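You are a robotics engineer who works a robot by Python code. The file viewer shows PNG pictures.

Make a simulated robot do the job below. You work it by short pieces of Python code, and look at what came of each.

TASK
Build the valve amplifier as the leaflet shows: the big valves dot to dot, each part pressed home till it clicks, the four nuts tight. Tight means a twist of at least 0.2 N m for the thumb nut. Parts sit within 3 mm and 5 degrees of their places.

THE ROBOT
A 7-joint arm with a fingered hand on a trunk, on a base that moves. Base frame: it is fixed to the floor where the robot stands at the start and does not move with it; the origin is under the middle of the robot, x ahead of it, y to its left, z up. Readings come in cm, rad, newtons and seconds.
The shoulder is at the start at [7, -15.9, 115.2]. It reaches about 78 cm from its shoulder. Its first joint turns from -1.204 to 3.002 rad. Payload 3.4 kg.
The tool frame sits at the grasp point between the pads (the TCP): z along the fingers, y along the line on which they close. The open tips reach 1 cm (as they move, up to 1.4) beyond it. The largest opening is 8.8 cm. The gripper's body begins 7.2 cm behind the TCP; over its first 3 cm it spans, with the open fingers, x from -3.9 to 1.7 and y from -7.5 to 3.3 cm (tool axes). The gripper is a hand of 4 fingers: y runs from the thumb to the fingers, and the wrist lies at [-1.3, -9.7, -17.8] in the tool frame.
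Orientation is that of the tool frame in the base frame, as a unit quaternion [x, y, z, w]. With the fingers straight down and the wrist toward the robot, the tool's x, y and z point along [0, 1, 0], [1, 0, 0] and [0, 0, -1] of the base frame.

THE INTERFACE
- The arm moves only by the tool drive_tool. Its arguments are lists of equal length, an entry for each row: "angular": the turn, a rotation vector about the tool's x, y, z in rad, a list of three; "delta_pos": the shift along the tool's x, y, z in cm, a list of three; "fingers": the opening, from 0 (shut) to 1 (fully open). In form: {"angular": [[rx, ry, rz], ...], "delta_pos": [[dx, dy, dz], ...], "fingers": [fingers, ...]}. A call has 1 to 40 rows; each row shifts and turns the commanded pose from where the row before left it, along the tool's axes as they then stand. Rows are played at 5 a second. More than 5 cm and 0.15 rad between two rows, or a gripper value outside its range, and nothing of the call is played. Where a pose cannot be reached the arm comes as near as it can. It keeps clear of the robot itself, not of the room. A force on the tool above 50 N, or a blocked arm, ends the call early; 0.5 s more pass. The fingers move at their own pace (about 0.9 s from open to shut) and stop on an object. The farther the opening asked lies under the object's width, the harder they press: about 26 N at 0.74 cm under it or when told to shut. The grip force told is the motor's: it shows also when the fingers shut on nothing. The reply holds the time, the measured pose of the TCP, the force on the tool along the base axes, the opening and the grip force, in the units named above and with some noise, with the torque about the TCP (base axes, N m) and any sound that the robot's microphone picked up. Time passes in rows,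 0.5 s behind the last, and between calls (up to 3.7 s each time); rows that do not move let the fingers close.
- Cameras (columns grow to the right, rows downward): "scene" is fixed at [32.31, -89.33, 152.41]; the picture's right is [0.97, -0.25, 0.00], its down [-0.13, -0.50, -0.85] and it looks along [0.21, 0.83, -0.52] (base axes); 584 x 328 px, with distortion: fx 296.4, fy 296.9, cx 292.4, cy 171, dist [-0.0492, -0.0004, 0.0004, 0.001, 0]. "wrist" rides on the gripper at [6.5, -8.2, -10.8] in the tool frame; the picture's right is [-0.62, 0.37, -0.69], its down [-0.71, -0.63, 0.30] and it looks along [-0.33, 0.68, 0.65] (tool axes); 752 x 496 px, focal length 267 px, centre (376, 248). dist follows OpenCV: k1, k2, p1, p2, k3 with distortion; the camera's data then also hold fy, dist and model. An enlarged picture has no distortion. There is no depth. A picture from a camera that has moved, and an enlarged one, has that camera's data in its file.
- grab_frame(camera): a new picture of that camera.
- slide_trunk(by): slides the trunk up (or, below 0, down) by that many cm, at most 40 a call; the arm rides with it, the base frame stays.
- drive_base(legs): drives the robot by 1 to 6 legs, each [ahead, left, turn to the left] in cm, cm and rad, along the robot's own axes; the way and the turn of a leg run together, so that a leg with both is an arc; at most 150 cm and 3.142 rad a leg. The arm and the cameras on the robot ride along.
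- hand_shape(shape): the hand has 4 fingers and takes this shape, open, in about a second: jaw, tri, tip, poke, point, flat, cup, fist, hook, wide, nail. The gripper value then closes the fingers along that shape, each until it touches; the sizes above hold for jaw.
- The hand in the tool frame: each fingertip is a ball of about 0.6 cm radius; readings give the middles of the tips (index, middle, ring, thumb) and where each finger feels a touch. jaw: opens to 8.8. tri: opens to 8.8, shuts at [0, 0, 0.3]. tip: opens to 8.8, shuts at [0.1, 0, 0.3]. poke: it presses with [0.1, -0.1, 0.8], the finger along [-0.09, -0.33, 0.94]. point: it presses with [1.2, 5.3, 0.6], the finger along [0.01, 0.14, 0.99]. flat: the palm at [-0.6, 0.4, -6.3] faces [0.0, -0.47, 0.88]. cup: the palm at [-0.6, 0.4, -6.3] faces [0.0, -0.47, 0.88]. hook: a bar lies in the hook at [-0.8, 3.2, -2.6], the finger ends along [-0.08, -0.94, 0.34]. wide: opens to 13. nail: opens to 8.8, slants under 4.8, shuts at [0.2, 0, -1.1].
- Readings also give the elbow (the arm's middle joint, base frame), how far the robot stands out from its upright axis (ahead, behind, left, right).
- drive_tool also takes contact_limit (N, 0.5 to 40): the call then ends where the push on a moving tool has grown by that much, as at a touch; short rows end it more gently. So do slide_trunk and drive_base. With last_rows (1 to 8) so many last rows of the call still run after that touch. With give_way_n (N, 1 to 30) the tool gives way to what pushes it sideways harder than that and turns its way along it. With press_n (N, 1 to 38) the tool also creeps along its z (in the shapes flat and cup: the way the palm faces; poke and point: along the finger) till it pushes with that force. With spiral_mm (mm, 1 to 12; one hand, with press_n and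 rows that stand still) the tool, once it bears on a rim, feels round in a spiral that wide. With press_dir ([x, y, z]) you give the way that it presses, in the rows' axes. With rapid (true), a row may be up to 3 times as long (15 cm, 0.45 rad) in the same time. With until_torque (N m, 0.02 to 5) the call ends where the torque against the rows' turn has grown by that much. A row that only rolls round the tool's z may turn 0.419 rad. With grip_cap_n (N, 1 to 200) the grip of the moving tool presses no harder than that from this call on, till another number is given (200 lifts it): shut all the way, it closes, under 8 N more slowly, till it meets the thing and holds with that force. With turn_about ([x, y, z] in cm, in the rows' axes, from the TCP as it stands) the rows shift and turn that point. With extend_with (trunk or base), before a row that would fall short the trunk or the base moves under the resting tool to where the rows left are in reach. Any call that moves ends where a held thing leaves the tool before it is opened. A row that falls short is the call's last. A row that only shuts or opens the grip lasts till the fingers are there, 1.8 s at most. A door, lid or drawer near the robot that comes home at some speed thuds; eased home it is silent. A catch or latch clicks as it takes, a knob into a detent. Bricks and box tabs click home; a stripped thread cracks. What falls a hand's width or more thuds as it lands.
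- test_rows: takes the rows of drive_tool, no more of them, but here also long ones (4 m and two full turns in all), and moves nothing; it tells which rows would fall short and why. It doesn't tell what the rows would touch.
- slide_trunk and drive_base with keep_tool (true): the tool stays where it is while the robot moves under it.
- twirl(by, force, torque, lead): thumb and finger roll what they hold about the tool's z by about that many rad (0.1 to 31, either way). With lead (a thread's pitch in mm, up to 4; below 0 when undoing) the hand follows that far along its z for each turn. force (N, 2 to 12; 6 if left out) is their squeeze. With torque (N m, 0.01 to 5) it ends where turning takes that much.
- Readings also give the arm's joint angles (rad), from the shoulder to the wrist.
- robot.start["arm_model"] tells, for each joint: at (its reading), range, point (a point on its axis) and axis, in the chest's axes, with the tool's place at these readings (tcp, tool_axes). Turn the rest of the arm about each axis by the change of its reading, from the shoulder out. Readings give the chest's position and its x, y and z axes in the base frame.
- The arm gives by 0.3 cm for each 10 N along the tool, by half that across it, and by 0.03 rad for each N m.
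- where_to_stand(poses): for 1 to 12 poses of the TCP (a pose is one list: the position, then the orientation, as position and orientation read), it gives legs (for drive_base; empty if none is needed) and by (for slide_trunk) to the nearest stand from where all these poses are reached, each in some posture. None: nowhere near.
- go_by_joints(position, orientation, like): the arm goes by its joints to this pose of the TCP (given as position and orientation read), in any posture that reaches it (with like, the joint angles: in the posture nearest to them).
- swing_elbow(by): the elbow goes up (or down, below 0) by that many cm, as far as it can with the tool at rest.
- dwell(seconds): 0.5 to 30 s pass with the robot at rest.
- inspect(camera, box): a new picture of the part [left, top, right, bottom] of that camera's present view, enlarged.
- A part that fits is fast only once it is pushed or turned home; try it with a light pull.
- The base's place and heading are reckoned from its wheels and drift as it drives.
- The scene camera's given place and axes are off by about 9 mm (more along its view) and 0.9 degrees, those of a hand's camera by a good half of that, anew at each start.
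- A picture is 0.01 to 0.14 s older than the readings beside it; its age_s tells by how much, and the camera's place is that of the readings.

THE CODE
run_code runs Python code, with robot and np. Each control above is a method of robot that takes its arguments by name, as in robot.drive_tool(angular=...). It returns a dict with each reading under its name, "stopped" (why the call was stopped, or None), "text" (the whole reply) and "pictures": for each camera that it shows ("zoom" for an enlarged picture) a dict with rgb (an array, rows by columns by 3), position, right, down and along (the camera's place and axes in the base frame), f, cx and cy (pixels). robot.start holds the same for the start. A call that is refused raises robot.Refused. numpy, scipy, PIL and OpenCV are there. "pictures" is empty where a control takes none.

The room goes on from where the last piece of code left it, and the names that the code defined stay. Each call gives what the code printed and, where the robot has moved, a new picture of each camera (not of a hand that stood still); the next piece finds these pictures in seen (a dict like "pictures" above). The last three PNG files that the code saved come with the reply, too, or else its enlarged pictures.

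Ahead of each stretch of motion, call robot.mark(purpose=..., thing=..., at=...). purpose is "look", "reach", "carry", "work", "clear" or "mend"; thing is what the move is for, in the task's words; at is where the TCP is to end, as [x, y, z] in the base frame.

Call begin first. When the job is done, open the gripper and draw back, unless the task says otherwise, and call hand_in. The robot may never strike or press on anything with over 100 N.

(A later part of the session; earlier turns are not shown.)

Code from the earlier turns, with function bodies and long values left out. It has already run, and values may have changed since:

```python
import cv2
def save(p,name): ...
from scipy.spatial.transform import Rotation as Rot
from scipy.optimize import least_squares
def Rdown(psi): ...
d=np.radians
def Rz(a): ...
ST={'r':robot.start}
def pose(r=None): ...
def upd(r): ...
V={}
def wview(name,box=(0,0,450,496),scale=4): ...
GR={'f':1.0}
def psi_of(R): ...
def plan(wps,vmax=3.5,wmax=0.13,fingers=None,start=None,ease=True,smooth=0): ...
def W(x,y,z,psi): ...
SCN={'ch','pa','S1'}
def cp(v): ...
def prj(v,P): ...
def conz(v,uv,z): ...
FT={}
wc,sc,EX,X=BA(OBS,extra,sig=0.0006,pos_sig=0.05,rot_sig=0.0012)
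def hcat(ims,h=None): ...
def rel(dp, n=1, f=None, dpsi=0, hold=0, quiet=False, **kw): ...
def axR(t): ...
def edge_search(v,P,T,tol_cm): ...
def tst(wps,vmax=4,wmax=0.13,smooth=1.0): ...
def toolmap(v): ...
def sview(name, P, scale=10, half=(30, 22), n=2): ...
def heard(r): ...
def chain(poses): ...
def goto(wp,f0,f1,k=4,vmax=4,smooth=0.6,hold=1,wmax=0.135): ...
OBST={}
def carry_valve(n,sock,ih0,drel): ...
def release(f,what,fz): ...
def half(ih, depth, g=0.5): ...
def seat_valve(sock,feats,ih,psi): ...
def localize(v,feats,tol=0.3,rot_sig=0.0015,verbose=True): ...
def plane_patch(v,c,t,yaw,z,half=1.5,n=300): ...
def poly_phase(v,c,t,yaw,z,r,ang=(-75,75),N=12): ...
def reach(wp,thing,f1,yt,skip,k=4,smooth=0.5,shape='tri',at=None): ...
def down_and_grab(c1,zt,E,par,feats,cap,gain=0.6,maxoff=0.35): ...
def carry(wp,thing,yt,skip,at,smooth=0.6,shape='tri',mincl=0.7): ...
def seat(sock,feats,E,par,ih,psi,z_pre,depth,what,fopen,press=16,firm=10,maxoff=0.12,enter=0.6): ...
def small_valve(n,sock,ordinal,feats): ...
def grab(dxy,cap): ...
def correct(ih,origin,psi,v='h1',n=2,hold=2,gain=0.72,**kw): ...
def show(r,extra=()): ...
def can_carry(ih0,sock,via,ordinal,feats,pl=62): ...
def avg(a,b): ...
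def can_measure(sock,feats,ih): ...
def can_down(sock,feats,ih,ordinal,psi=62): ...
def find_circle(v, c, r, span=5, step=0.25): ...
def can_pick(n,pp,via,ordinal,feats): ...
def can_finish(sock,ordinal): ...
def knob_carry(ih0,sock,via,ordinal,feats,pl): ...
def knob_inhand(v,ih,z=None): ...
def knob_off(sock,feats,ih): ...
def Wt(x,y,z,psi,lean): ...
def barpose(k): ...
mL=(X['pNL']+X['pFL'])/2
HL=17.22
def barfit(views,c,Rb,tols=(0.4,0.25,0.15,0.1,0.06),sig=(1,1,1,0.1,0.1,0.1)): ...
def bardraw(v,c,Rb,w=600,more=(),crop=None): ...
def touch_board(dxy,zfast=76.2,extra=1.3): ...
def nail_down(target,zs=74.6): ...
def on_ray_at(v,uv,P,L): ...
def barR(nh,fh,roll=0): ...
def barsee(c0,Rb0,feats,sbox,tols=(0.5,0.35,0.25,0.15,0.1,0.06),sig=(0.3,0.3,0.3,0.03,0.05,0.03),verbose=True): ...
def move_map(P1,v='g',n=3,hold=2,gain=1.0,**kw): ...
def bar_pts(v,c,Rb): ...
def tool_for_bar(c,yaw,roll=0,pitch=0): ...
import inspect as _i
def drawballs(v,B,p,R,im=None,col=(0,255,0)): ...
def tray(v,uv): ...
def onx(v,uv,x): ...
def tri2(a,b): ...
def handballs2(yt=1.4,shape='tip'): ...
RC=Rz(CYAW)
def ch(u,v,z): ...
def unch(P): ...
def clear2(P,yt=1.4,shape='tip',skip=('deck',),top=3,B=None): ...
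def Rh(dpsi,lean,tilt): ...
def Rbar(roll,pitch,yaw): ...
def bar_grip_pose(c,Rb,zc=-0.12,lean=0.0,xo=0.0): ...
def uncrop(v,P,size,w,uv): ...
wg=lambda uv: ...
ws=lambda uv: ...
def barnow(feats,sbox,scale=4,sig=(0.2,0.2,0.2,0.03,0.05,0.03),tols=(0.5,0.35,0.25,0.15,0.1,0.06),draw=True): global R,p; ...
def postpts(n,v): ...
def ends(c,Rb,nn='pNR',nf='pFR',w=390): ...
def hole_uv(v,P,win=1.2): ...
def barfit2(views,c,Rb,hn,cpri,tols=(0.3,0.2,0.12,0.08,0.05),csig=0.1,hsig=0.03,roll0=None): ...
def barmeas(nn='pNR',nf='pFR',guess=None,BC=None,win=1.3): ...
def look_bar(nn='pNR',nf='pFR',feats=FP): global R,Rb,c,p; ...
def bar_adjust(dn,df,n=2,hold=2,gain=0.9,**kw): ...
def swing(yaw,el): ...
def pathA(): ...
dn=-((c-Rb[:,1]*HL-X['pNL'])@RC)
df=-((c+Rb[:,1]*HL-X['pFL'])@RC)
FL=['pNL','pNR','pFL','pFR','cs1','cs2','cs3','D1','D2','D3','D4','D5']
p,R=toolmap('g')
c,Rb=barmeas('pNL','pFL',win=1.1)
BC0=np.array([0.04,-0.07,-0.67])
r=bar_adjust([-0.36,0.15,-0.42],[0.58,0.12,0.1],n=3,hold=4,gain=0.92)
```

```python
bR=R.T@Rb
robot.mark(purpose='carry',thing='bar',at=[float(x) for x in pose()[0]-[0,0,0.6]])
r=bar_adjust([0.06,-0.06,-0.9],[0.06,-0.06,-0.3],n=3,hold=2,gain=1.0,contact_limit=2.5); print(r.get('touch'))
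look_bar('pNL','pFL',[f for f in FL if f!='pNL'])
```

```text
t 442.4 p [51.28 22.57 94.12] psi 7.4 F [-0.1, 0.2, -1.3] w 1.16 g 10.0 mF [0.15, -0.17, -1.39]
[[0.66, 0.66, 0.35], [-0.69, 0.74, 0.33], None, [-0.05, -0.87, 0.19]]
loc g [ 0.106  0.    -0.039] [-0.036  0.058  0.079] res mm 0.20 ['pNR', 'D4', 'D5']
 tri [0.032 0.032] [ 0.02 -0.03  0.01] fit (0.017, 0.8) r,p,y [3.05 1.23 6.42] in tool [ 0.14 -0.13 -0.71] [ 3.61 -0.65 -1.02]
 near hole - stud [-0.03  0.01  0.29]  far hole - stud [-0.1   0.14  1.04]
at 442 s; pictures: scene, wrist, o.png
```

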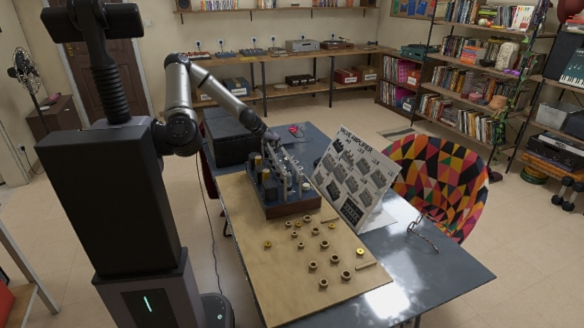

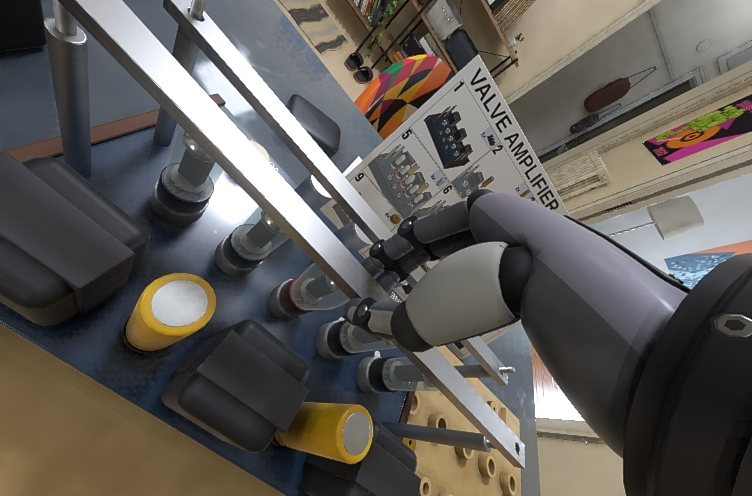

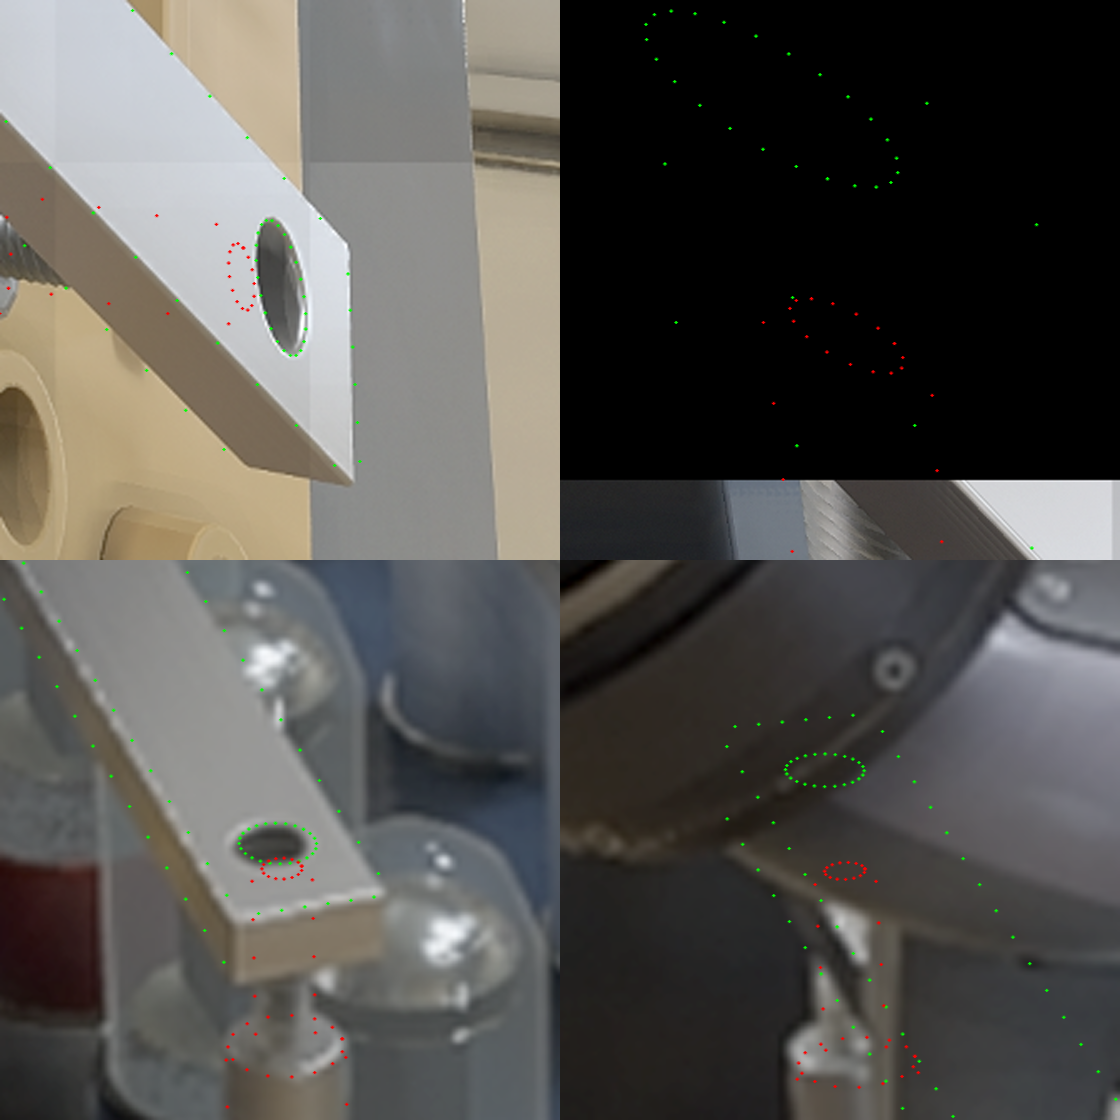

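```python
bR=R.T@Rb
robot.mark(purpose='carry',thing='bar',at=[float(x) for x in pose()[0]-[0,0,1.0]])
r=bar_adjust([0.0,-0.05,-0.6],[0.03,-0.05,-1.35],n=5,hold=2,gain=1.0,contact_limit=2.5); print(r.get('touch'))
wview('g',(0,0,620,496),scale=4); localize('g',FL); p,R=toolmap('g'); V['s1']=sview('s1',X['pNL']+[0,2,0],scale=14,n=4)
c,Rb,q=barfit(['g','s1'],p+R@BC0,R@bR,tols=(0.4,0.3,0.2,0.12,0.08,0.05),sig=(0.05,0.05,0.05,0.03,0.05,0.03))
print(q,np.degrees(Rot.from_matrix(Rb).as_euler('yxz')).round(2),'near',((c-Rb[:,1]*HL-X['pNL'])@RC).round(2),'far',((c+Rb[:,1]*HL-X['pFL'])@RC).round(2)); ends(c,Rb,'pNL','pFL',w=560)
```

```text
t 444.0 p [51.33 22.59 93.22] psi 7.3 F [0.3, -0.4, -1.1] w 1.16 g 10.1 mF [-0.21, 0.22, -2.08]
[[0.68, 0.63, 0.31], [-0.76, 0.67, 0.26], None, [-0.01, -0.86, 0.23]]
loc g [-0.039  0.046 -0.04 ] [0.007 0.048 0.003] res mm 0.32 ['pNL', 'pNR', 'cs1', 'cs2', 'D5']
(0.0147, 0.83) [2.58 0.04 6.2 ] near [-0.06 -0.06 -0.24] far [ 0.    0.07 -0.21]
at 444 s; pictures: scene, wrist, o.png
```

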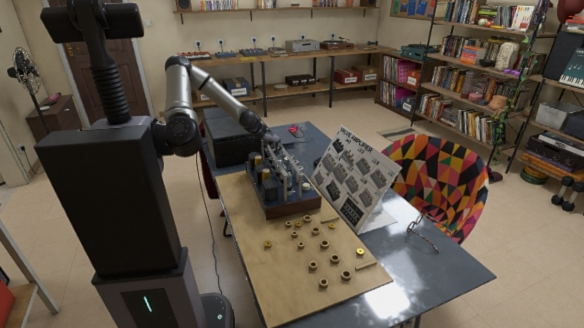

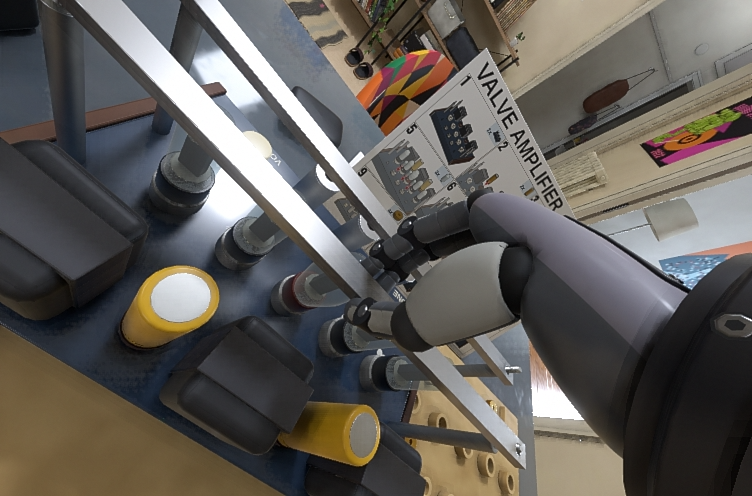

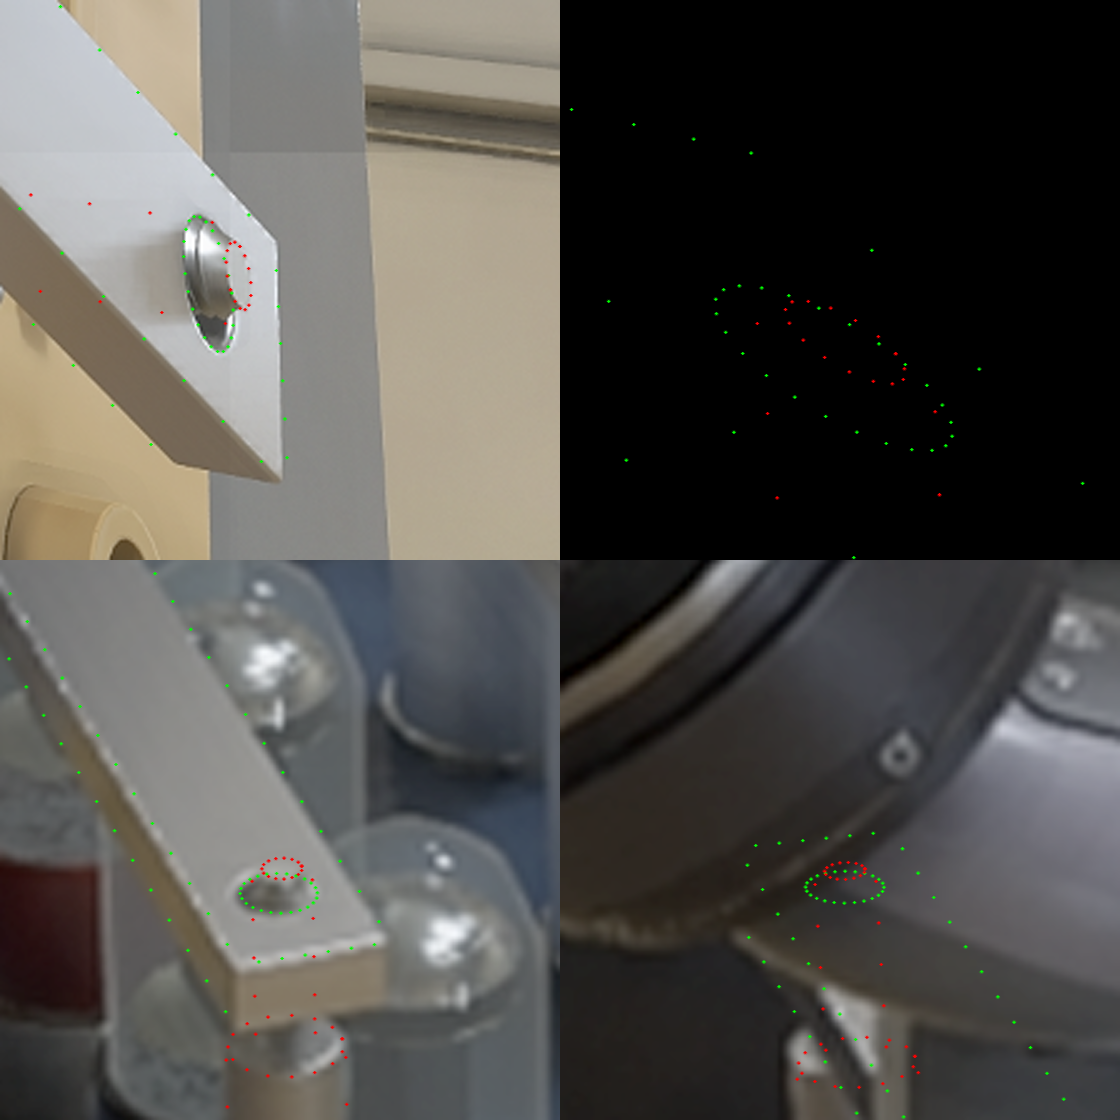

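```python
robot.mark(purpose='carry',thing='bar',at=[float(x) for x in pose()[0]-[0,0,0.95]])
r=rel([0,0,-1.25],n=6,hold=2,contact_limit=4); print(r.get('touch'),heard(r))
print(clear2(pose(),1.85,'tri'))
r=release(0.26,'bar',1.5)
wview('g',(0,0,620,496),scale=4); localize('g',FL); p,R=toolmap('g'); V['s1']=sview('s1',X['pNL']+[0,2,0],scale=14,n=4)
c,Rb,q=barfit(['g','s1'],mL-[0,0,1.2],barR(X['pNL'],X['pFL']),tols=(0.3,0.2,0.12,0.08,0.05),sig=(0.05,0.05,0.2,0.02,0.03,0.005))
print(q,np.degrees(Rot.from_matrix(Rb).as_euler('yxz')).round(2),'near',((c-Rb[:,1]*HL-X['pNL'])@RC).round(2),'far',((c+Rb[:,1]*HL-X['pFL'])@RC).round(2))
save(hcat([bardraw(v,c,Rb,520,crop=(X['pNL']-[0,0,1.5],2.8)) for v in ('g','s1')]),'o.png')
```

```text
t 446.1 p [51.5  22.28 92.1 ] psi 7.3 F [0.1, 0.4, 1.2] w 1.24 g 10.1 mF [0.92, 0.61, 3.4] STOP stopped in row 8: the force on the tool changed by as much as was aske
[[0.62, 0.66, 0.26], [-0.81, 0.57, 0.21], None, [0.0, -0.98, 0.2]] None
[(0.14, 'r'), (1.55, 'barR'), (2.34, 'r_b')]
t 447.6 p [51.33 22.4  92.12] psi 7.3 F [0.3, -0.5, -0.3] w 2.27 g 0.0
loc g [ 0.061  0.04  -0.018] [ 0.045  0.035 -0.038] res mm 0.34 ['pNL', 'pNR', 'cs1', 'cs2', 'D3', 'D5']
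(0.014, 0.79) [1.93 0.16 6.15] near [-0.07 -0.12 -1.22] far [ 0.02  0.01 -1.11]
at 448 s; pictures: scene, wrist, o.png
```

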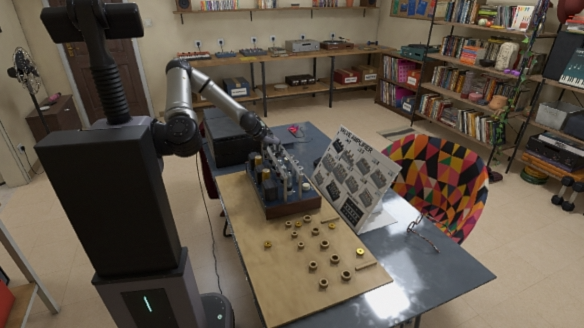

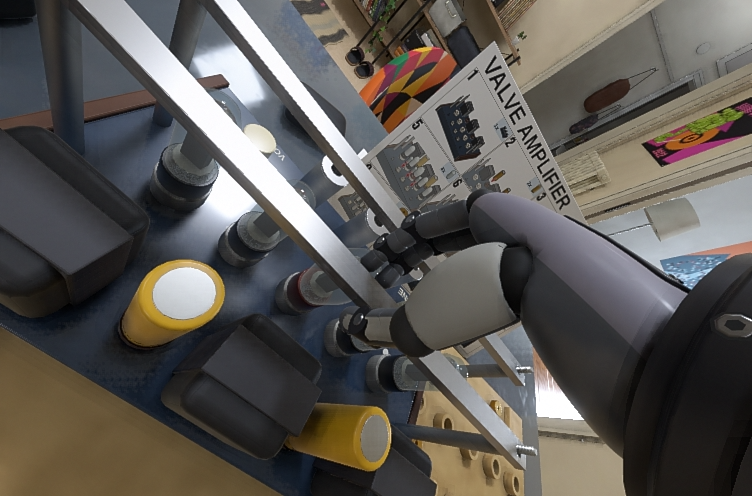

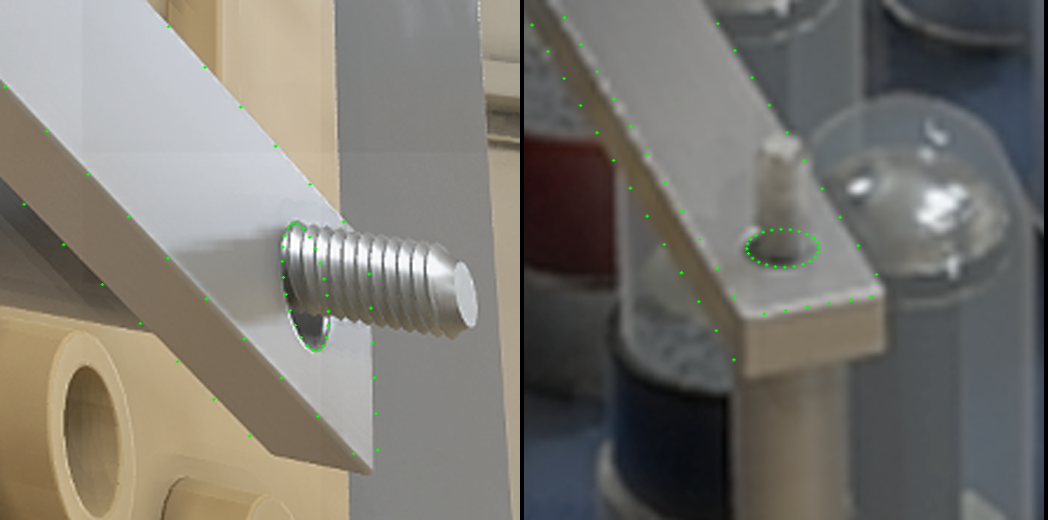

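```python
OBST['barL']=('b',-3.0,0,0.8,18.42,92.85)
p0,R0=pose(); n=X['n1']
wp=[(p0+[0,0,4.4],R0),W(55.5,9,97.3,10),W(55,-4,96,14),W(47,-11,86,16),W(n[0],n[1]-0.1,80.0,16)]
PP=plan(wp,4,0.135,smooth=0.5); print([clear2(P,1.9,'tri',top=1)[0] for P in PP]); print(tst(wp,4,0.135,0.5),clear2(wp[-1],5,'tip'))
print(chain(wp+[W(n[0],n[1],75.3,16),W(n[0]+2,n[1]-1,84,16),W(54,-6,97,10),W(55,12,98,6),W(*X['pFL'][:2],97,6),W(*X['pFL'][:2],93.5,6),W(*X['pFL'][:2],93.5,-50)]))
robot.mark(purpose='reach',thing='thumb nut',at=[float(n[0]),float(n[1]),75.3])
r=goto(wp,0.26,0.45,k=4,vmax=4,smooth=0.5,hold=0)
r=upd(robot.hand_shape(shape='tip')); GR['f']=1
r=goto([W(n[0],n[1]-0.1,77.4,16)],0.43,0.43,vmax=0.8,smooth=0,hold=2); show(r,['fingertips'])
wview('q',(150,100,520,496),scale=6); localize('q',['n2','n3','n4']); p,R=toolmap('q')
sview('sn',n,scale=16,n=4)
def crop(v,P,size,w=560,pts=()):
    im=(255*(V[v]['rgb']/255.)**0.75).astype(np.uint8); q=prj(v,P); h=int(size*V[v]['f']/np.linalg.norm(P-cp(v)[0])); l,t=int(q[0])-h,int(q[1])-h
    im=np.pad(im,((2000,2000),(2000,2000),(0,0)))[t+2000:t+2000+2*h,l+2000:l+2000+2*h]; s=w/(2*h); im=cv2.resize(im,(w,w),interpolation=cv2.INTER_AREA if s<1 else cv2.INTER_CUBIC)
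    for Q,col in zip(pts,[(0,255,0),(255,0,0),(0,160,255)]):
        for q in np.atleast_2d(prj(v,Q)):
            if abs(q).max()<1e4: cv2.circle(im,tuple(np.round(((q-[l,t]+0.5)*s-0.5)*16).astype(int)),18,col,-1,cv2.LINE_AA,4)
    return im
def circ(P,r,n=24): a=np.linspace(0,2*np.pi,n,endpoint=False); return np.array(P)+r*np.stack([np.cos(a),np.sin(a),0*a],-1)
print(FT['n1'])
save(np.hstack([crop(v,n-[0,0,0.6],2.2,700,[np.vstack([circ(n,1.3),circ(n,0.33),circ(n-[0,0,1.4],1.3)])]) for v in ('q','sn')]),'o.png')
```

```text
[(0.79, 'barL'), (2.91, 'barL'), (3.13, 'barL'), (3.35, 'barL'), (3.55, 'barL'), (2.29, 'pNL'), (3.07, 'pNL'), (5.37, 'barL'), (7.37, 'barL'), (8.35, 'barL'), (9.55, 'barL'), (11.28, 'barL'), (12.7, 'barL'), (13.55, 'barL'), (14.06, 'barL')]
(None, 15) [(13.27, 'barL'), (14.14, 'pNLb'), (14.44, 'pNL')]
None
t 451.9 p [ 43.23 -11.72  80.24] psi 16.0 F [0.5, -0.2, -0.4] w 3.78 g 0.0 | joint angles [2.34, 1.288, -1.436, 2.414, 2.443, -1.468, -2.815] | elbow [48.48, -0.15, 118.73]
t 454.5 p [ 42.88 -11.2   77.21] psi 16.0 F [0.0, -0.4, -1.4] w 3.88 g 0.0 mF [-0.42, 0.13, -0.31] | joint angles [2.368, 1.377, -1.367, 2.344, 2.506, -1.431, -2.889] | elbow [48.52, -1.38, 116.65]
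t 454.5 p [ 42.88 -11.2   77.21] psi 16.0 F [0.0, -0.4, -1.4] w 3.88 g 0.0 mF [-0.42, 0.13, -0.31] | fingertips [[0.01, 2.47, 0.27], [-0.69, -0.36, -3.94], [-2.05, -0.58, -4.71], [-0.08, -2.57, 0.19]]
loc q [-0.112  0.052 -0.022] [-0.002  0.01  -0.075] res mm 0.22 ['n2', 'n3', 'n4']
(0.33, 1)
at 455 s; pictures: scene, wrist, o.png
```

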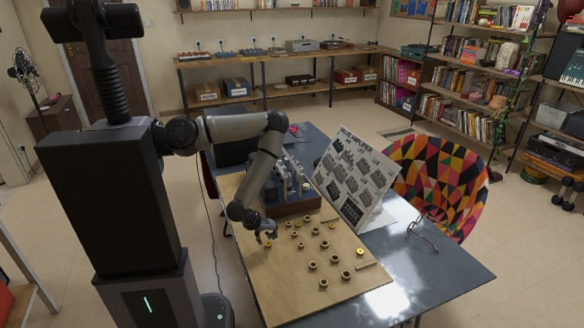

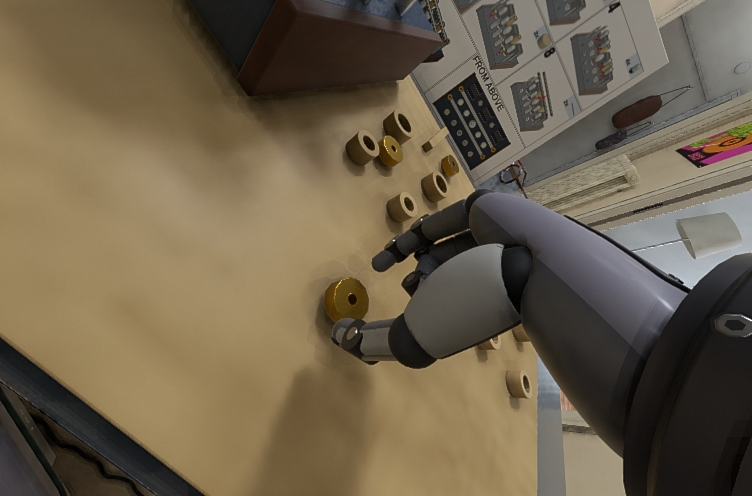

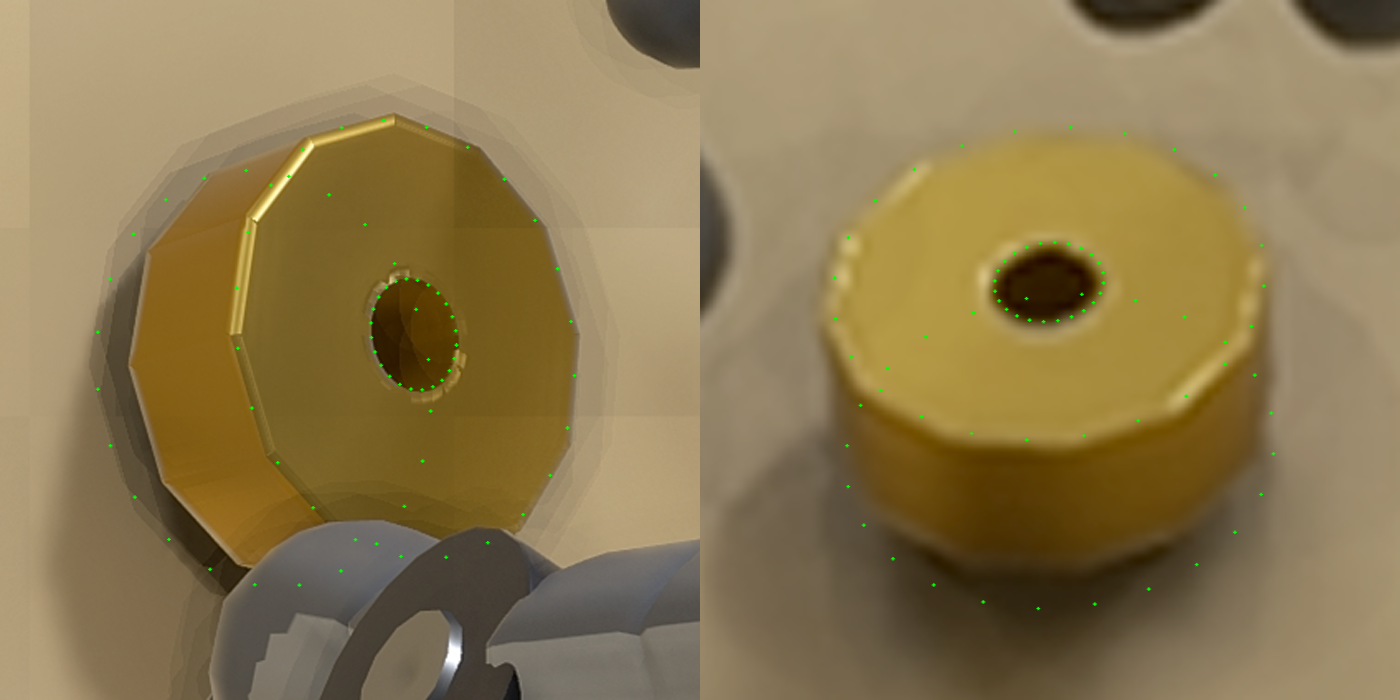

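```python
NA,NH=1.3,1.0
def nut_pts(v,c,t,ph):
    Rn=axR(t); ol=Rn.T@(cp(v)[0]-c); P=[];T=[]; hw=NA*np.tan(np.pi/12)
    for k in range(12):
        a=d(ph+30*k); nr=np.array([np.cos(a),np.sin(a),0]); tg=np.array([-np.sin(a),np.cos(a),0]); front=(ol-nr*NA)@nr>0
        for s in np.linspace(-0.75,0.75,5):
            if front: P.append(nr*(NA-0.02)+tg*s*hw+[0,0,-NH+0.02]);T.append(tg)
            else: P.append(nr*(NA-0.015)+tg*s*hw+[0,0,-0.015]);T.append(tg)
            if front and v not in SCN: P.append(nr*(NA-0.025)+tg*s*hw+[0,0,-0.025]);T.append(tg)
    for a in np.linspace(0,2*np.pi,24,endpoint=False): P.append([0.33*np.cos(a),0.33*np.sin(a),-0.025]);T.append([-np.sin(a),np.cos(a),0])
    return np.array(P)@Rn.T+c,np.array(T)@Rn.T
def nutfit(views,c,t,ph=None,tols=(0.25,0.15,0.1,0.06,0.04),csig=(1,1,1),tsig=0.1):
    def run(ph0,tols):
        x0=np.r_[c,t,ph0]; x=x0.copy()
        for tol in tols:
            M={v:edge_search(v,*nut_pts(v,x[:3],x[3:5],x[5]),tol) for v in views}; xr=x.copy()
            base={v:(nut_pts(v,xr[:3],xr[3:5],xr[5])[0]-xr[:3])@axR(xr[3:5])@Rz(d(xr[5])) for v in views}
            def f(x):
                o=[]
                for v in views:
                    e,nn,ppc,ok=M[v]; uv=prj(v,base[v]@(axR(x[3:5])@Rz(d(x[5]))).T+x[:3]); o.append((((uv-e)*nn).sum(1)/ppc)[ok])
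                return np.concatenate(o)
            sc_=max(0.012,tol*0.2)
            def ff(x):
                a=f(x); return np.r_[np.sign(a)*sc_*np.sqrt(np.log1p((a/sc_)**2)),(x[:3]-x0[:3])/np.array(csig)*0.03,(x[3:5]-x0[3:5])/tsig*0.03,(x[5]-x0[5])*0.001]
            x=least_squares(ff,x).x
        e=np.abs(f(x)); return x,(round(float(np.median(e)),4),round(float(np.mean(e<0.02)),2))
    out=[run(q,tols) for q in ([0,10,20] if ph is None else [ph])]; x,q=min(out,key=lambda o:o[1][0]-0.01*o[1][1])
    return x[:3],x[3:5],x[5]%30,q
cn,tn,ph,q=nutfit(['q'],X['n1'],[0,0],csig=(1,1,0.01),tsig=0.001); print(cn,ph,q,cn-X['n1'],R.T@(cn-p))
print(nutfit(['q','sn'],cn,[0,0],ph))
save(np.hstack([crop(v,cn-[0,0,0.6],2.2,600,[nut_pts(v,cn,tn,ph)[0]]) for v in ('q','sn')]),'o.png')
wview('wf',(300,200,460,380),scale=6); EX['wf']=EX['q']; save(crop('wf',p,3.5,700,[np.array([p+R@np.array(t_) for t_ in ST['r']['fingertips']])]),'o2.png')
```

```text
[ 42.965 -11.332  75.993] 3.334293876673814 (0.0121, 0.7) [ 0.022 -0.014  0.001] [-0.197  0.053  1.287]
(array([ 42.924, -11.326,  76.016]), array([-0.026, -0.01 ]), np.float64(10.662218512639557), (0.0098, 0.75))
at 455 s; pictures: o.png, o2.png
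```

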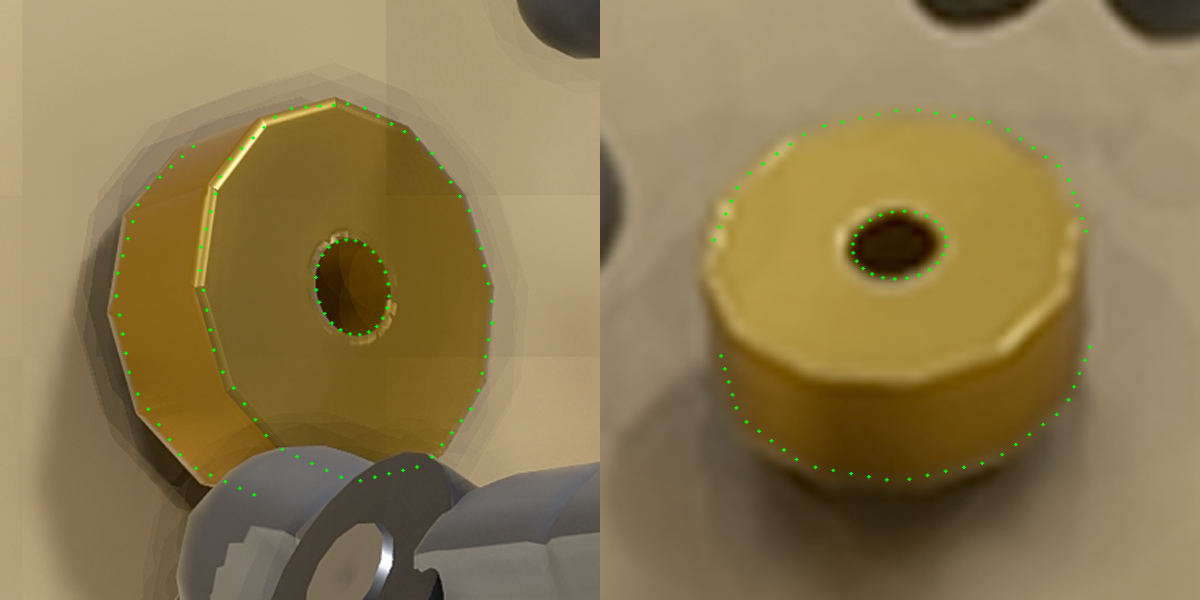

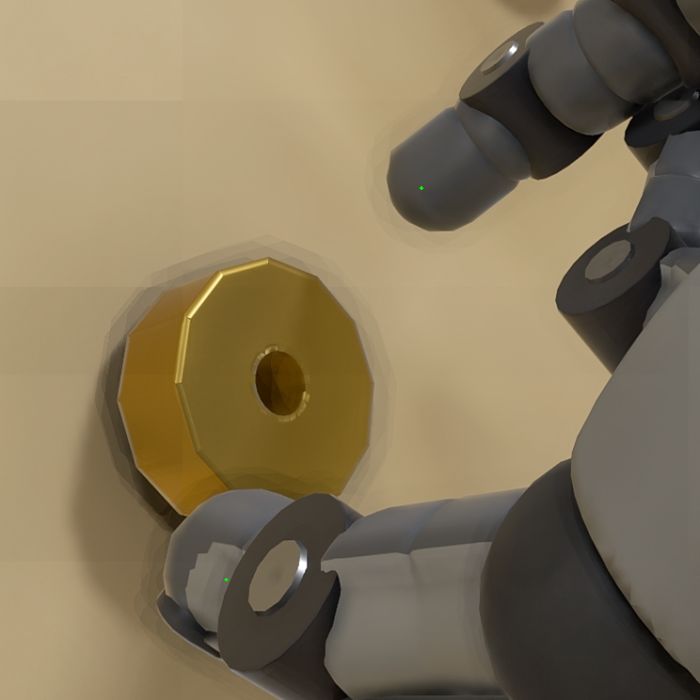

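```python
Pc=X['n1']-[0,0,0.6]
for uv in [(395,116),(311,139),(251,217),(234,336),(270,455),(577,333),(571,446),(546,228),(482,149)]:
    q=conz('q',uncrop('q',Pc,2.2,700,uv),75.97)-X['n1']; print(round(np.degrees(np.arctan2(q[1],q[0]))%30,1),round(np.hypot(*q[:2]),3),end=' | ')
print()
NH=1.1; NA=1.29
def nutphase(v,c,t):
    out=[]
    for ph in np.arange(0,30,1.5):
        P,T=nut_pts(v,c,t,ph); e,nn,ppc,ok=edge_search(v,P,T,0.06); uv=prj(v,P); a=(((uv-e)*nn).sum(1)/ppc)[ok]
        A=np.c_[nn[ok],np.ones(ok.sum())]; w=np.ones(len(a))
        for _ in range(4):
            co=np.linalg.lstsq(A[:,:2]*w[:,None],a*w,rcond=None)[0]; res=a-A[:,:2]@co; w=1/np.sqrt(1+(res/0.01)**2)
        out.append((np.mean(np.log1p((res/0.01)**2)),ph))
    return min(out)[1],round(min(out)[0],2),round(max(out)[0],2)
print(nutphase('q',X['n1'],[0,0]))
cn,tn,ph,q=nutfit(['q'],X['n1'],[0,0],nutphase('q',X['n1'],[0,0])[0],tols=(0.08,0.06,0.04),csig=(1,1,0.01),tsig=0.001); print(cn,ph,q,R.T@(cn-p))
save(np.hstack([crop(v,cn-[0,0,0.6],2.2,600,[nut_pts(v,cn,tn,ph)[0]]) for v in ('q','sn')]),'o.png')
```

```text
25.0 1.334 | 25.2 1.316 | 25.4 1.303 | 26.9 1.299 | 27.7 1.302 | 26.8 1.362 | 26.6 1.385 | 25.9 1.373 | 24.6 1.368 | 
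(np.float64(12.0), np.float64(1.16), np.float64(1.34))
[ 42.966 -11.342  75.994] 12.24258570687318 (0.0129, 0.77) [-0.207  0.051  1.287]
at 455 s; pictures: o.png
```

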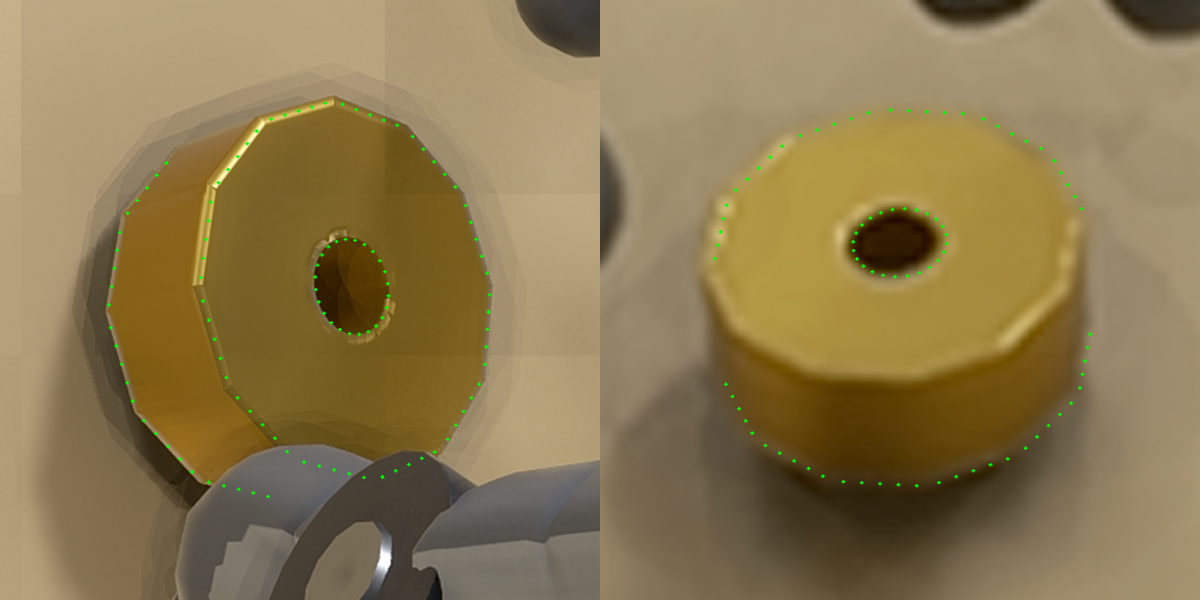

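```python
NC=np.array([0.08,0.06])
def nut_down(cn,ph,feats,zt=75.42,cap=8):
    global p,R
    p,R=toolmap('q'); ps=psi_of(R); dps=(ph-ps+15)%30-15; R1=Rdown(d(ps+dps))
    tg=np.r_[cn[:2]-(R1@np.r_[NC,0])[:2],zt]
    r=move_map((tg,R1),v='q',n=3,hold=2,gain=0.85)
    wview('q',(200,100,520,450),scale=5); localize('q',feats); p,R=toolmap('q')
    c2,t2,ph2,q=nutfit(['q'],cn,[0,0],ph,tols=(0.25,0.15,0.08,0.05),csig=(1,1,0.01),tsig=0.001); o=R.T@(c2-p); print('nut',c2-cn,round(ph2,1),q,'in tool',o)
    save(crop('q',c2-[0,0,0.5],3,560,[nut_pts('q',c2,t2,ph2)[0]]),'o.png')
    e=o[:2]-NC
    assert np.hypot(*e)<0.45 and q[0]<0.02
    robot.mark(purpose='work',thing='thumb nut',at=[float(x) for x in pose()[0]])
    dl=[float(0.85*e[0]),float(0.85*e[1]),float(np.clip(o[2]+0.58,-0.2,0.2)*0.8)] if (np.hypot(*e)>0.08 or abs(o[2]+0.58)>0.12) else [0,0,0]
    f=float(GR['f'])
    r=upd(robot.drive_tool(angular=[[0,0,0]]*5,delta_pos=[dl]+[[0,0,0]]*4,fingers=[f,f,0.,0.,0.],grip_cap_n=cap)); GR['f']=0; show(r,['fingertips']); print(r.get('touch'))
    return c2,ph2
c2,ph2=nut_down(cn,11.5,['n2','n3','n4'])
```

```text
t 455.6 p [ 42.89 -11.47  75.41] psi 11.8 F [0.2, -0.2, 0.0] w 3.81 g 0.0 mF [0.09, -0.75, -0.2]
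loc q [-0.096  0.     0.026] [ 0.006  0.018 -0.062] res mm 0.07 ['n2', 'n3']
nut [-0.06  -0.019  0.002] 11.7 (0.0127, 0.73) in tool [ 0.055  0.237 -0.557]
t 457.9 p [ 43.03 -11.47  75.44] psi 11.8 F [-0.3, 0.0, -0.2] w 2.22 g 8.0 mF [0.03, -0.02, -0.06] | fingertips [[-0.01, 1.72, 0.28], [-0.72, -0.38, -4.49], [-2.05, -0.66, -5.05], [0.0, -1.56, 0.25]]
[[-0.09, 1.31, 0.4], None, None, [-0.06, -1.13, 0.16]]
at 458 s; pictures: scene, wrist, o.png
```

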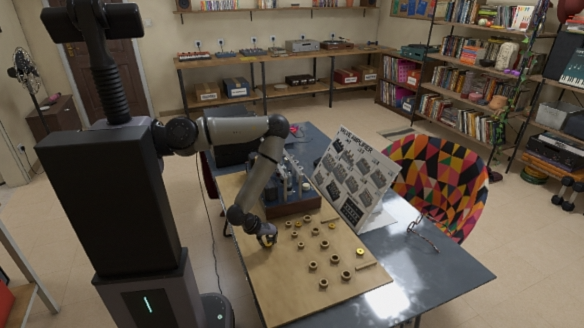

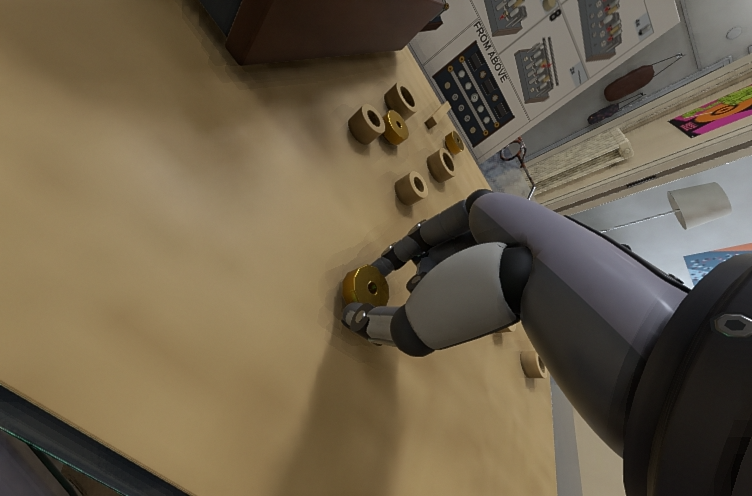

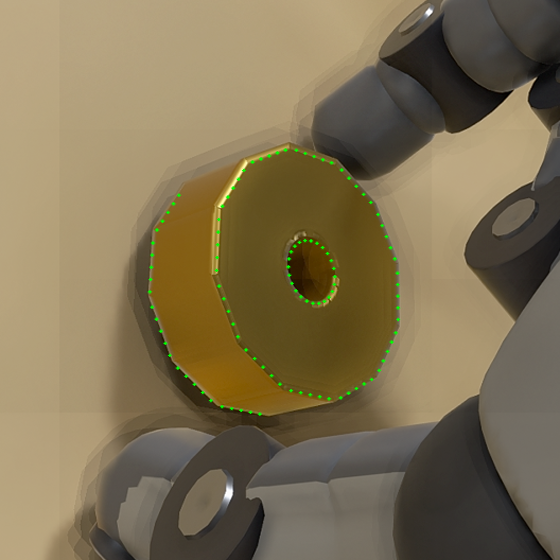

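```python
def nut_inhand0(c2,ph2,feats):
    global p,R
    wview('q',(200,100,520,450),scale=5); localize('q',feats); p,R=toolmap('q')
    c3,t3,ph3,q=nutfit(['q'],p+R@np.array([0.05,0.08,0])*[1,1,0]+[0,0,c2[2]-p[2]],[0,0],ph2,tols=(0.25,0.15,0.08,0.05),csig=(1,1,0.03),tsig=0.05)
    NI.update(o=R.T@(c3-p),a=R.T@axR(t3)[:,2],ph=ph3-psi_of(R)); print('in hand',NI,q,np.degrees(t3))
NI={}
nut_inhand0(c2,ph2,['n2','n3','n4'])
def nut_tool(S,gap,psi):
    # tool pose with the nut upright, its bottom 'gap' over the stud's top
    R0=Rdown(d(psi)); a=R0@NI['a']; Q=Rot.from_rotvec(np.cross(a,[0,0,1.])).as_matrix(); R1=Q@R0
    return np.array(S)+[0,0,1.4+gap]-R1@NI['o'],R1
def nut_look(sn,feats,w=560):
    global p,R
    S=X[sn]; wview('g',(0,60,560,496),scale=3); localize('g',feats); p,R=toolmap('g')
    wview('h',(300,215,440,355),scale=6); EX['h']=EX['g']; V['h']['r']=V['g']['r']
    for k in ('position','right','down','along'):
        if k in V['g']: V['h'][k]=V['g'][k]
    sview('s1',S+[0,0,1],scale=16,n=4)
    a=R@NI['a']; c3,t3,ph3,q=nutfit(['h'],p+R@NI['o'],[-a[1],a[0]],(NI['ph']+psi_of(R))%30,tols=(0.25,0.15,0.08,0.05),csig=(0.3,0.3,0.04),tsig=0.15)
    ax=axR(t3)[:,2]; bot=c3-1.4*ax
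    print(' nut',q,'in tool',(R.T@(c3-p)).round(2),'world tilt',np.degrees(ax[:2]).round(1),'bottom - stud',(bot-S).round(3))
    st=np.vstack([circ(S,0.2,12)]+[circ(S-[0,0,z],0.3,12) for z in (0.15,0.6,1.15)])
    save(np.hstack([crop(v,c3-[0,0,1.2],2.6,w,[np.vstack([nut_pts(v,c3,t3,ph3)[0]]),st,bot[None]]) for v in ('h','s1')]),'o.png')
    return c3,t3,ph3
p0,R0=pose(); S=X['pFL']
wp=[(p0+[0.3,0,3],R0),W(47,-11.5,86,12),W(54.5,-5,96.5,12),W(55.5,10,98,12),(nut_tool(S,2.2,12)[0]+[0.3,-2,0],nut_tool(S,2.2,12)[1]),nut_tool(S,0.7,12)]
PP=plan(wp,3.6,0.135,smooth=0.6); print([clear2((P[0]-[0,0,0.4],P[1]),1.9,'tip',top=1)[0] for P in PP]); print(tst(wp,3.6,0.135,0.6))
robot.mark(purpose='carry',thing='thumb nut',at=[float(x) for x in wp[-1][0]])
r=goto(wp,0,0,vmax=3.6,smooth=0.6,hold=3); print(r.get('touch'),r["joints allow a turn about the tool's z of"] if "joints allow a turn about the tool's z of" in r else '')
c3,t3,ph3=nut_look('pFL',['pFL','pFR','pNL','pNR','cs1','cs2','cs3','D1','D2','D3'])
```

```text
loc q [-0.031 -0.029 -0.028] [ 0.     0.013 -0.021] res mm 0.02 ['n2', 'n3']
in hand {'o': array([ 0.049,  0.211, -0.569]), 'a': array([-0.007, -0.012, -1.   ]), 'ph': np.float64(2.5247758609183837)} (0.0092, 0.79) [ 0.832 -0.513]
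[(14.45, 'barL'), (14.07, 'barL'), (13.67, 'barL'), (12.84, 'barL'), (11.27, 'barL'), (10.05, 'barL'), (9.27, 'barL'), (7.78, 'barL'), (5.36, 'barL'), (2.97, 'pNL'), (2.51, 'pNL'), (3.86, 'barL'), (3.82, 'barL'), (3.7, 'barL'), (3.58, 'barL'), (3.47, 'barL'), (3.36, 'barL'), (3.27, 'barL'), (3.23, 'barL'), (1.99, 'pFL'), (1.07, 'pFL')]
(None, 21)
t 463.6 p [49.2  39.51 95.32] psi 11.9 F [0.2, -0.6, -0.8] w 2.21 g 8.2 mF [0.1, 0.1, -0.27] | joint angles [2.002, -0.321, -0.972, 1.665, 0.941, -0.501, 0.318] | elbow [16.08, 24.36, 125.3]
[[-0.06, 1.38, 0.32], None, None, [-0.11, -1.19, 0.19]] [1.571, -2.967]
loc g [ 0.18  -0.004 -0.075] [ 0.012  0.044 -0.057] res mm 0.12 ['pFL', 'pFR', 'D2', 'D3']
 nut (0.0203, 0.49) in tool [ 0.06  0.33 -0.57] world tilt [2.8 8.9] bottom - stud [ 0.152 -0.19   0.38 ]
at 464 s; pictures: scene, wrist, o.png
```

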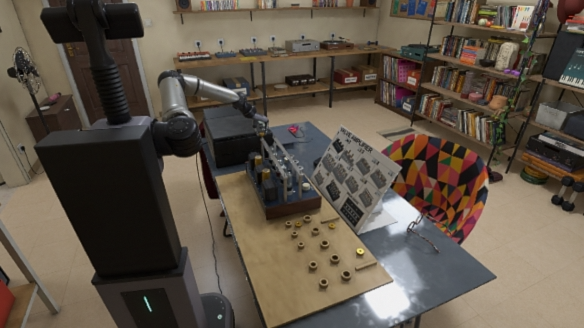

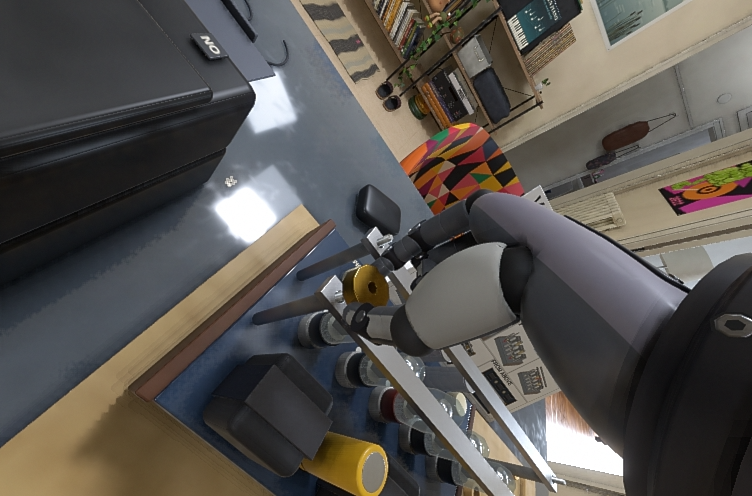

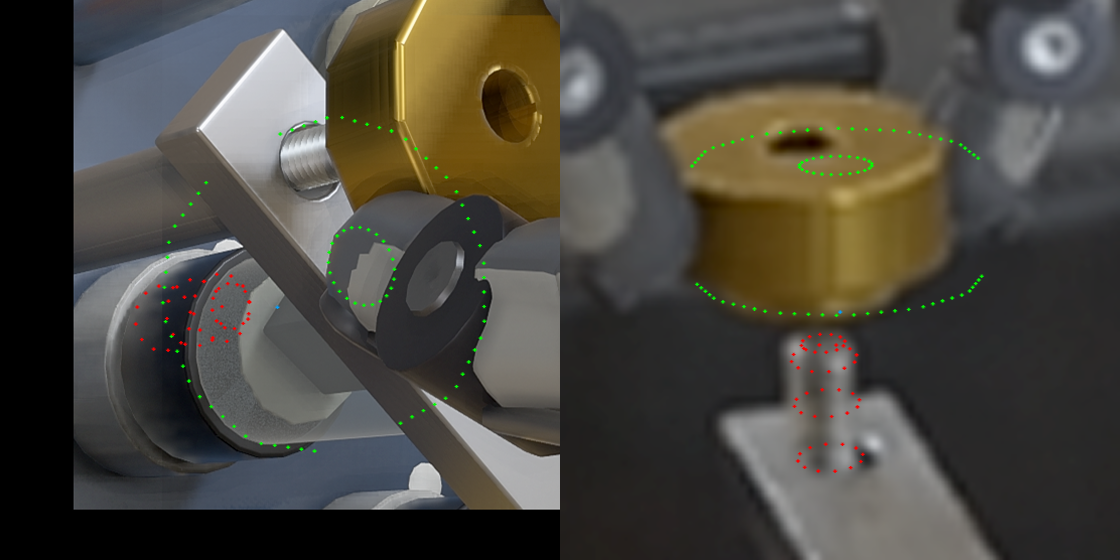

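```python
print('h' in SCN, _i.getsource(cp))
def nut_look(sn,feats,w=560):
    global p,R
    S=X[sn]; wview('g',(0,60,560,496),scale=5); localize('g',feats); p,R=toolmap('g')
    sview('s1',S+[0,0,1],scale=16,n=4)
    a=R@NI['a']; c3,t3,ph3,q=nutfit(['g'],p+R@NI['o'],[-a[1],a[0]],(NI['ph']+psi_of(R))%30,tols=(0.25,0.15,0.08,0.05),csig=(0.3,0.3,0.04),tsig=0.15)
    ax=axR(t3)[:,2]; bot=c3-1.4*ax
    print(' nut',q,'in tool',(R.T@(c3-p)).round(2),'world tilt',np.degrees(ax[:2]).round(1),'bottom - stud',(bot-S).round(3))
    st=np.vstack([circ(S,0.2,12)]+[circ(S-[0,0,z],0.3,12) for z in (0.15,0.6,1.15)])
    save(np.hstack([crop(v,c3-[0,0,1.2],2.6,w,[np.vstack([nut_pts(v,c3,t3,ph3)[0]]),st,bot[None]]) for v in ('g','s1')]),'o.png')
    return c3,t3,ph3
c3,t3,ph3=nut_look('pFL',['pFR','pNL','pNR','cs1','cs2','cs3','D1','D2','D3'],700)
```

```text
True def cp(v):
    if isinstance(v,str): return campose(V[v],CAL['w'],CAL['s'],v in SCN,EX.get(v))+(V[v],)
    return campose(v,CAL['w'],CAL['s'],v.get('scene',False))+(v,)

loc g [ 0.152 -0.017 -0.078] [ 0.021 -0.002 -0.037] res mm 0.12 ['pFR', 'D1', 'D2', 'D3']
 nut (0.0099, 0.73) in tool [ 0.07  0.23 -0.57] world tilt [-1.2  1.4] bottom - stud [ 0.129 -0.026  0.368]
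at 464 s; pictures: o.png
```

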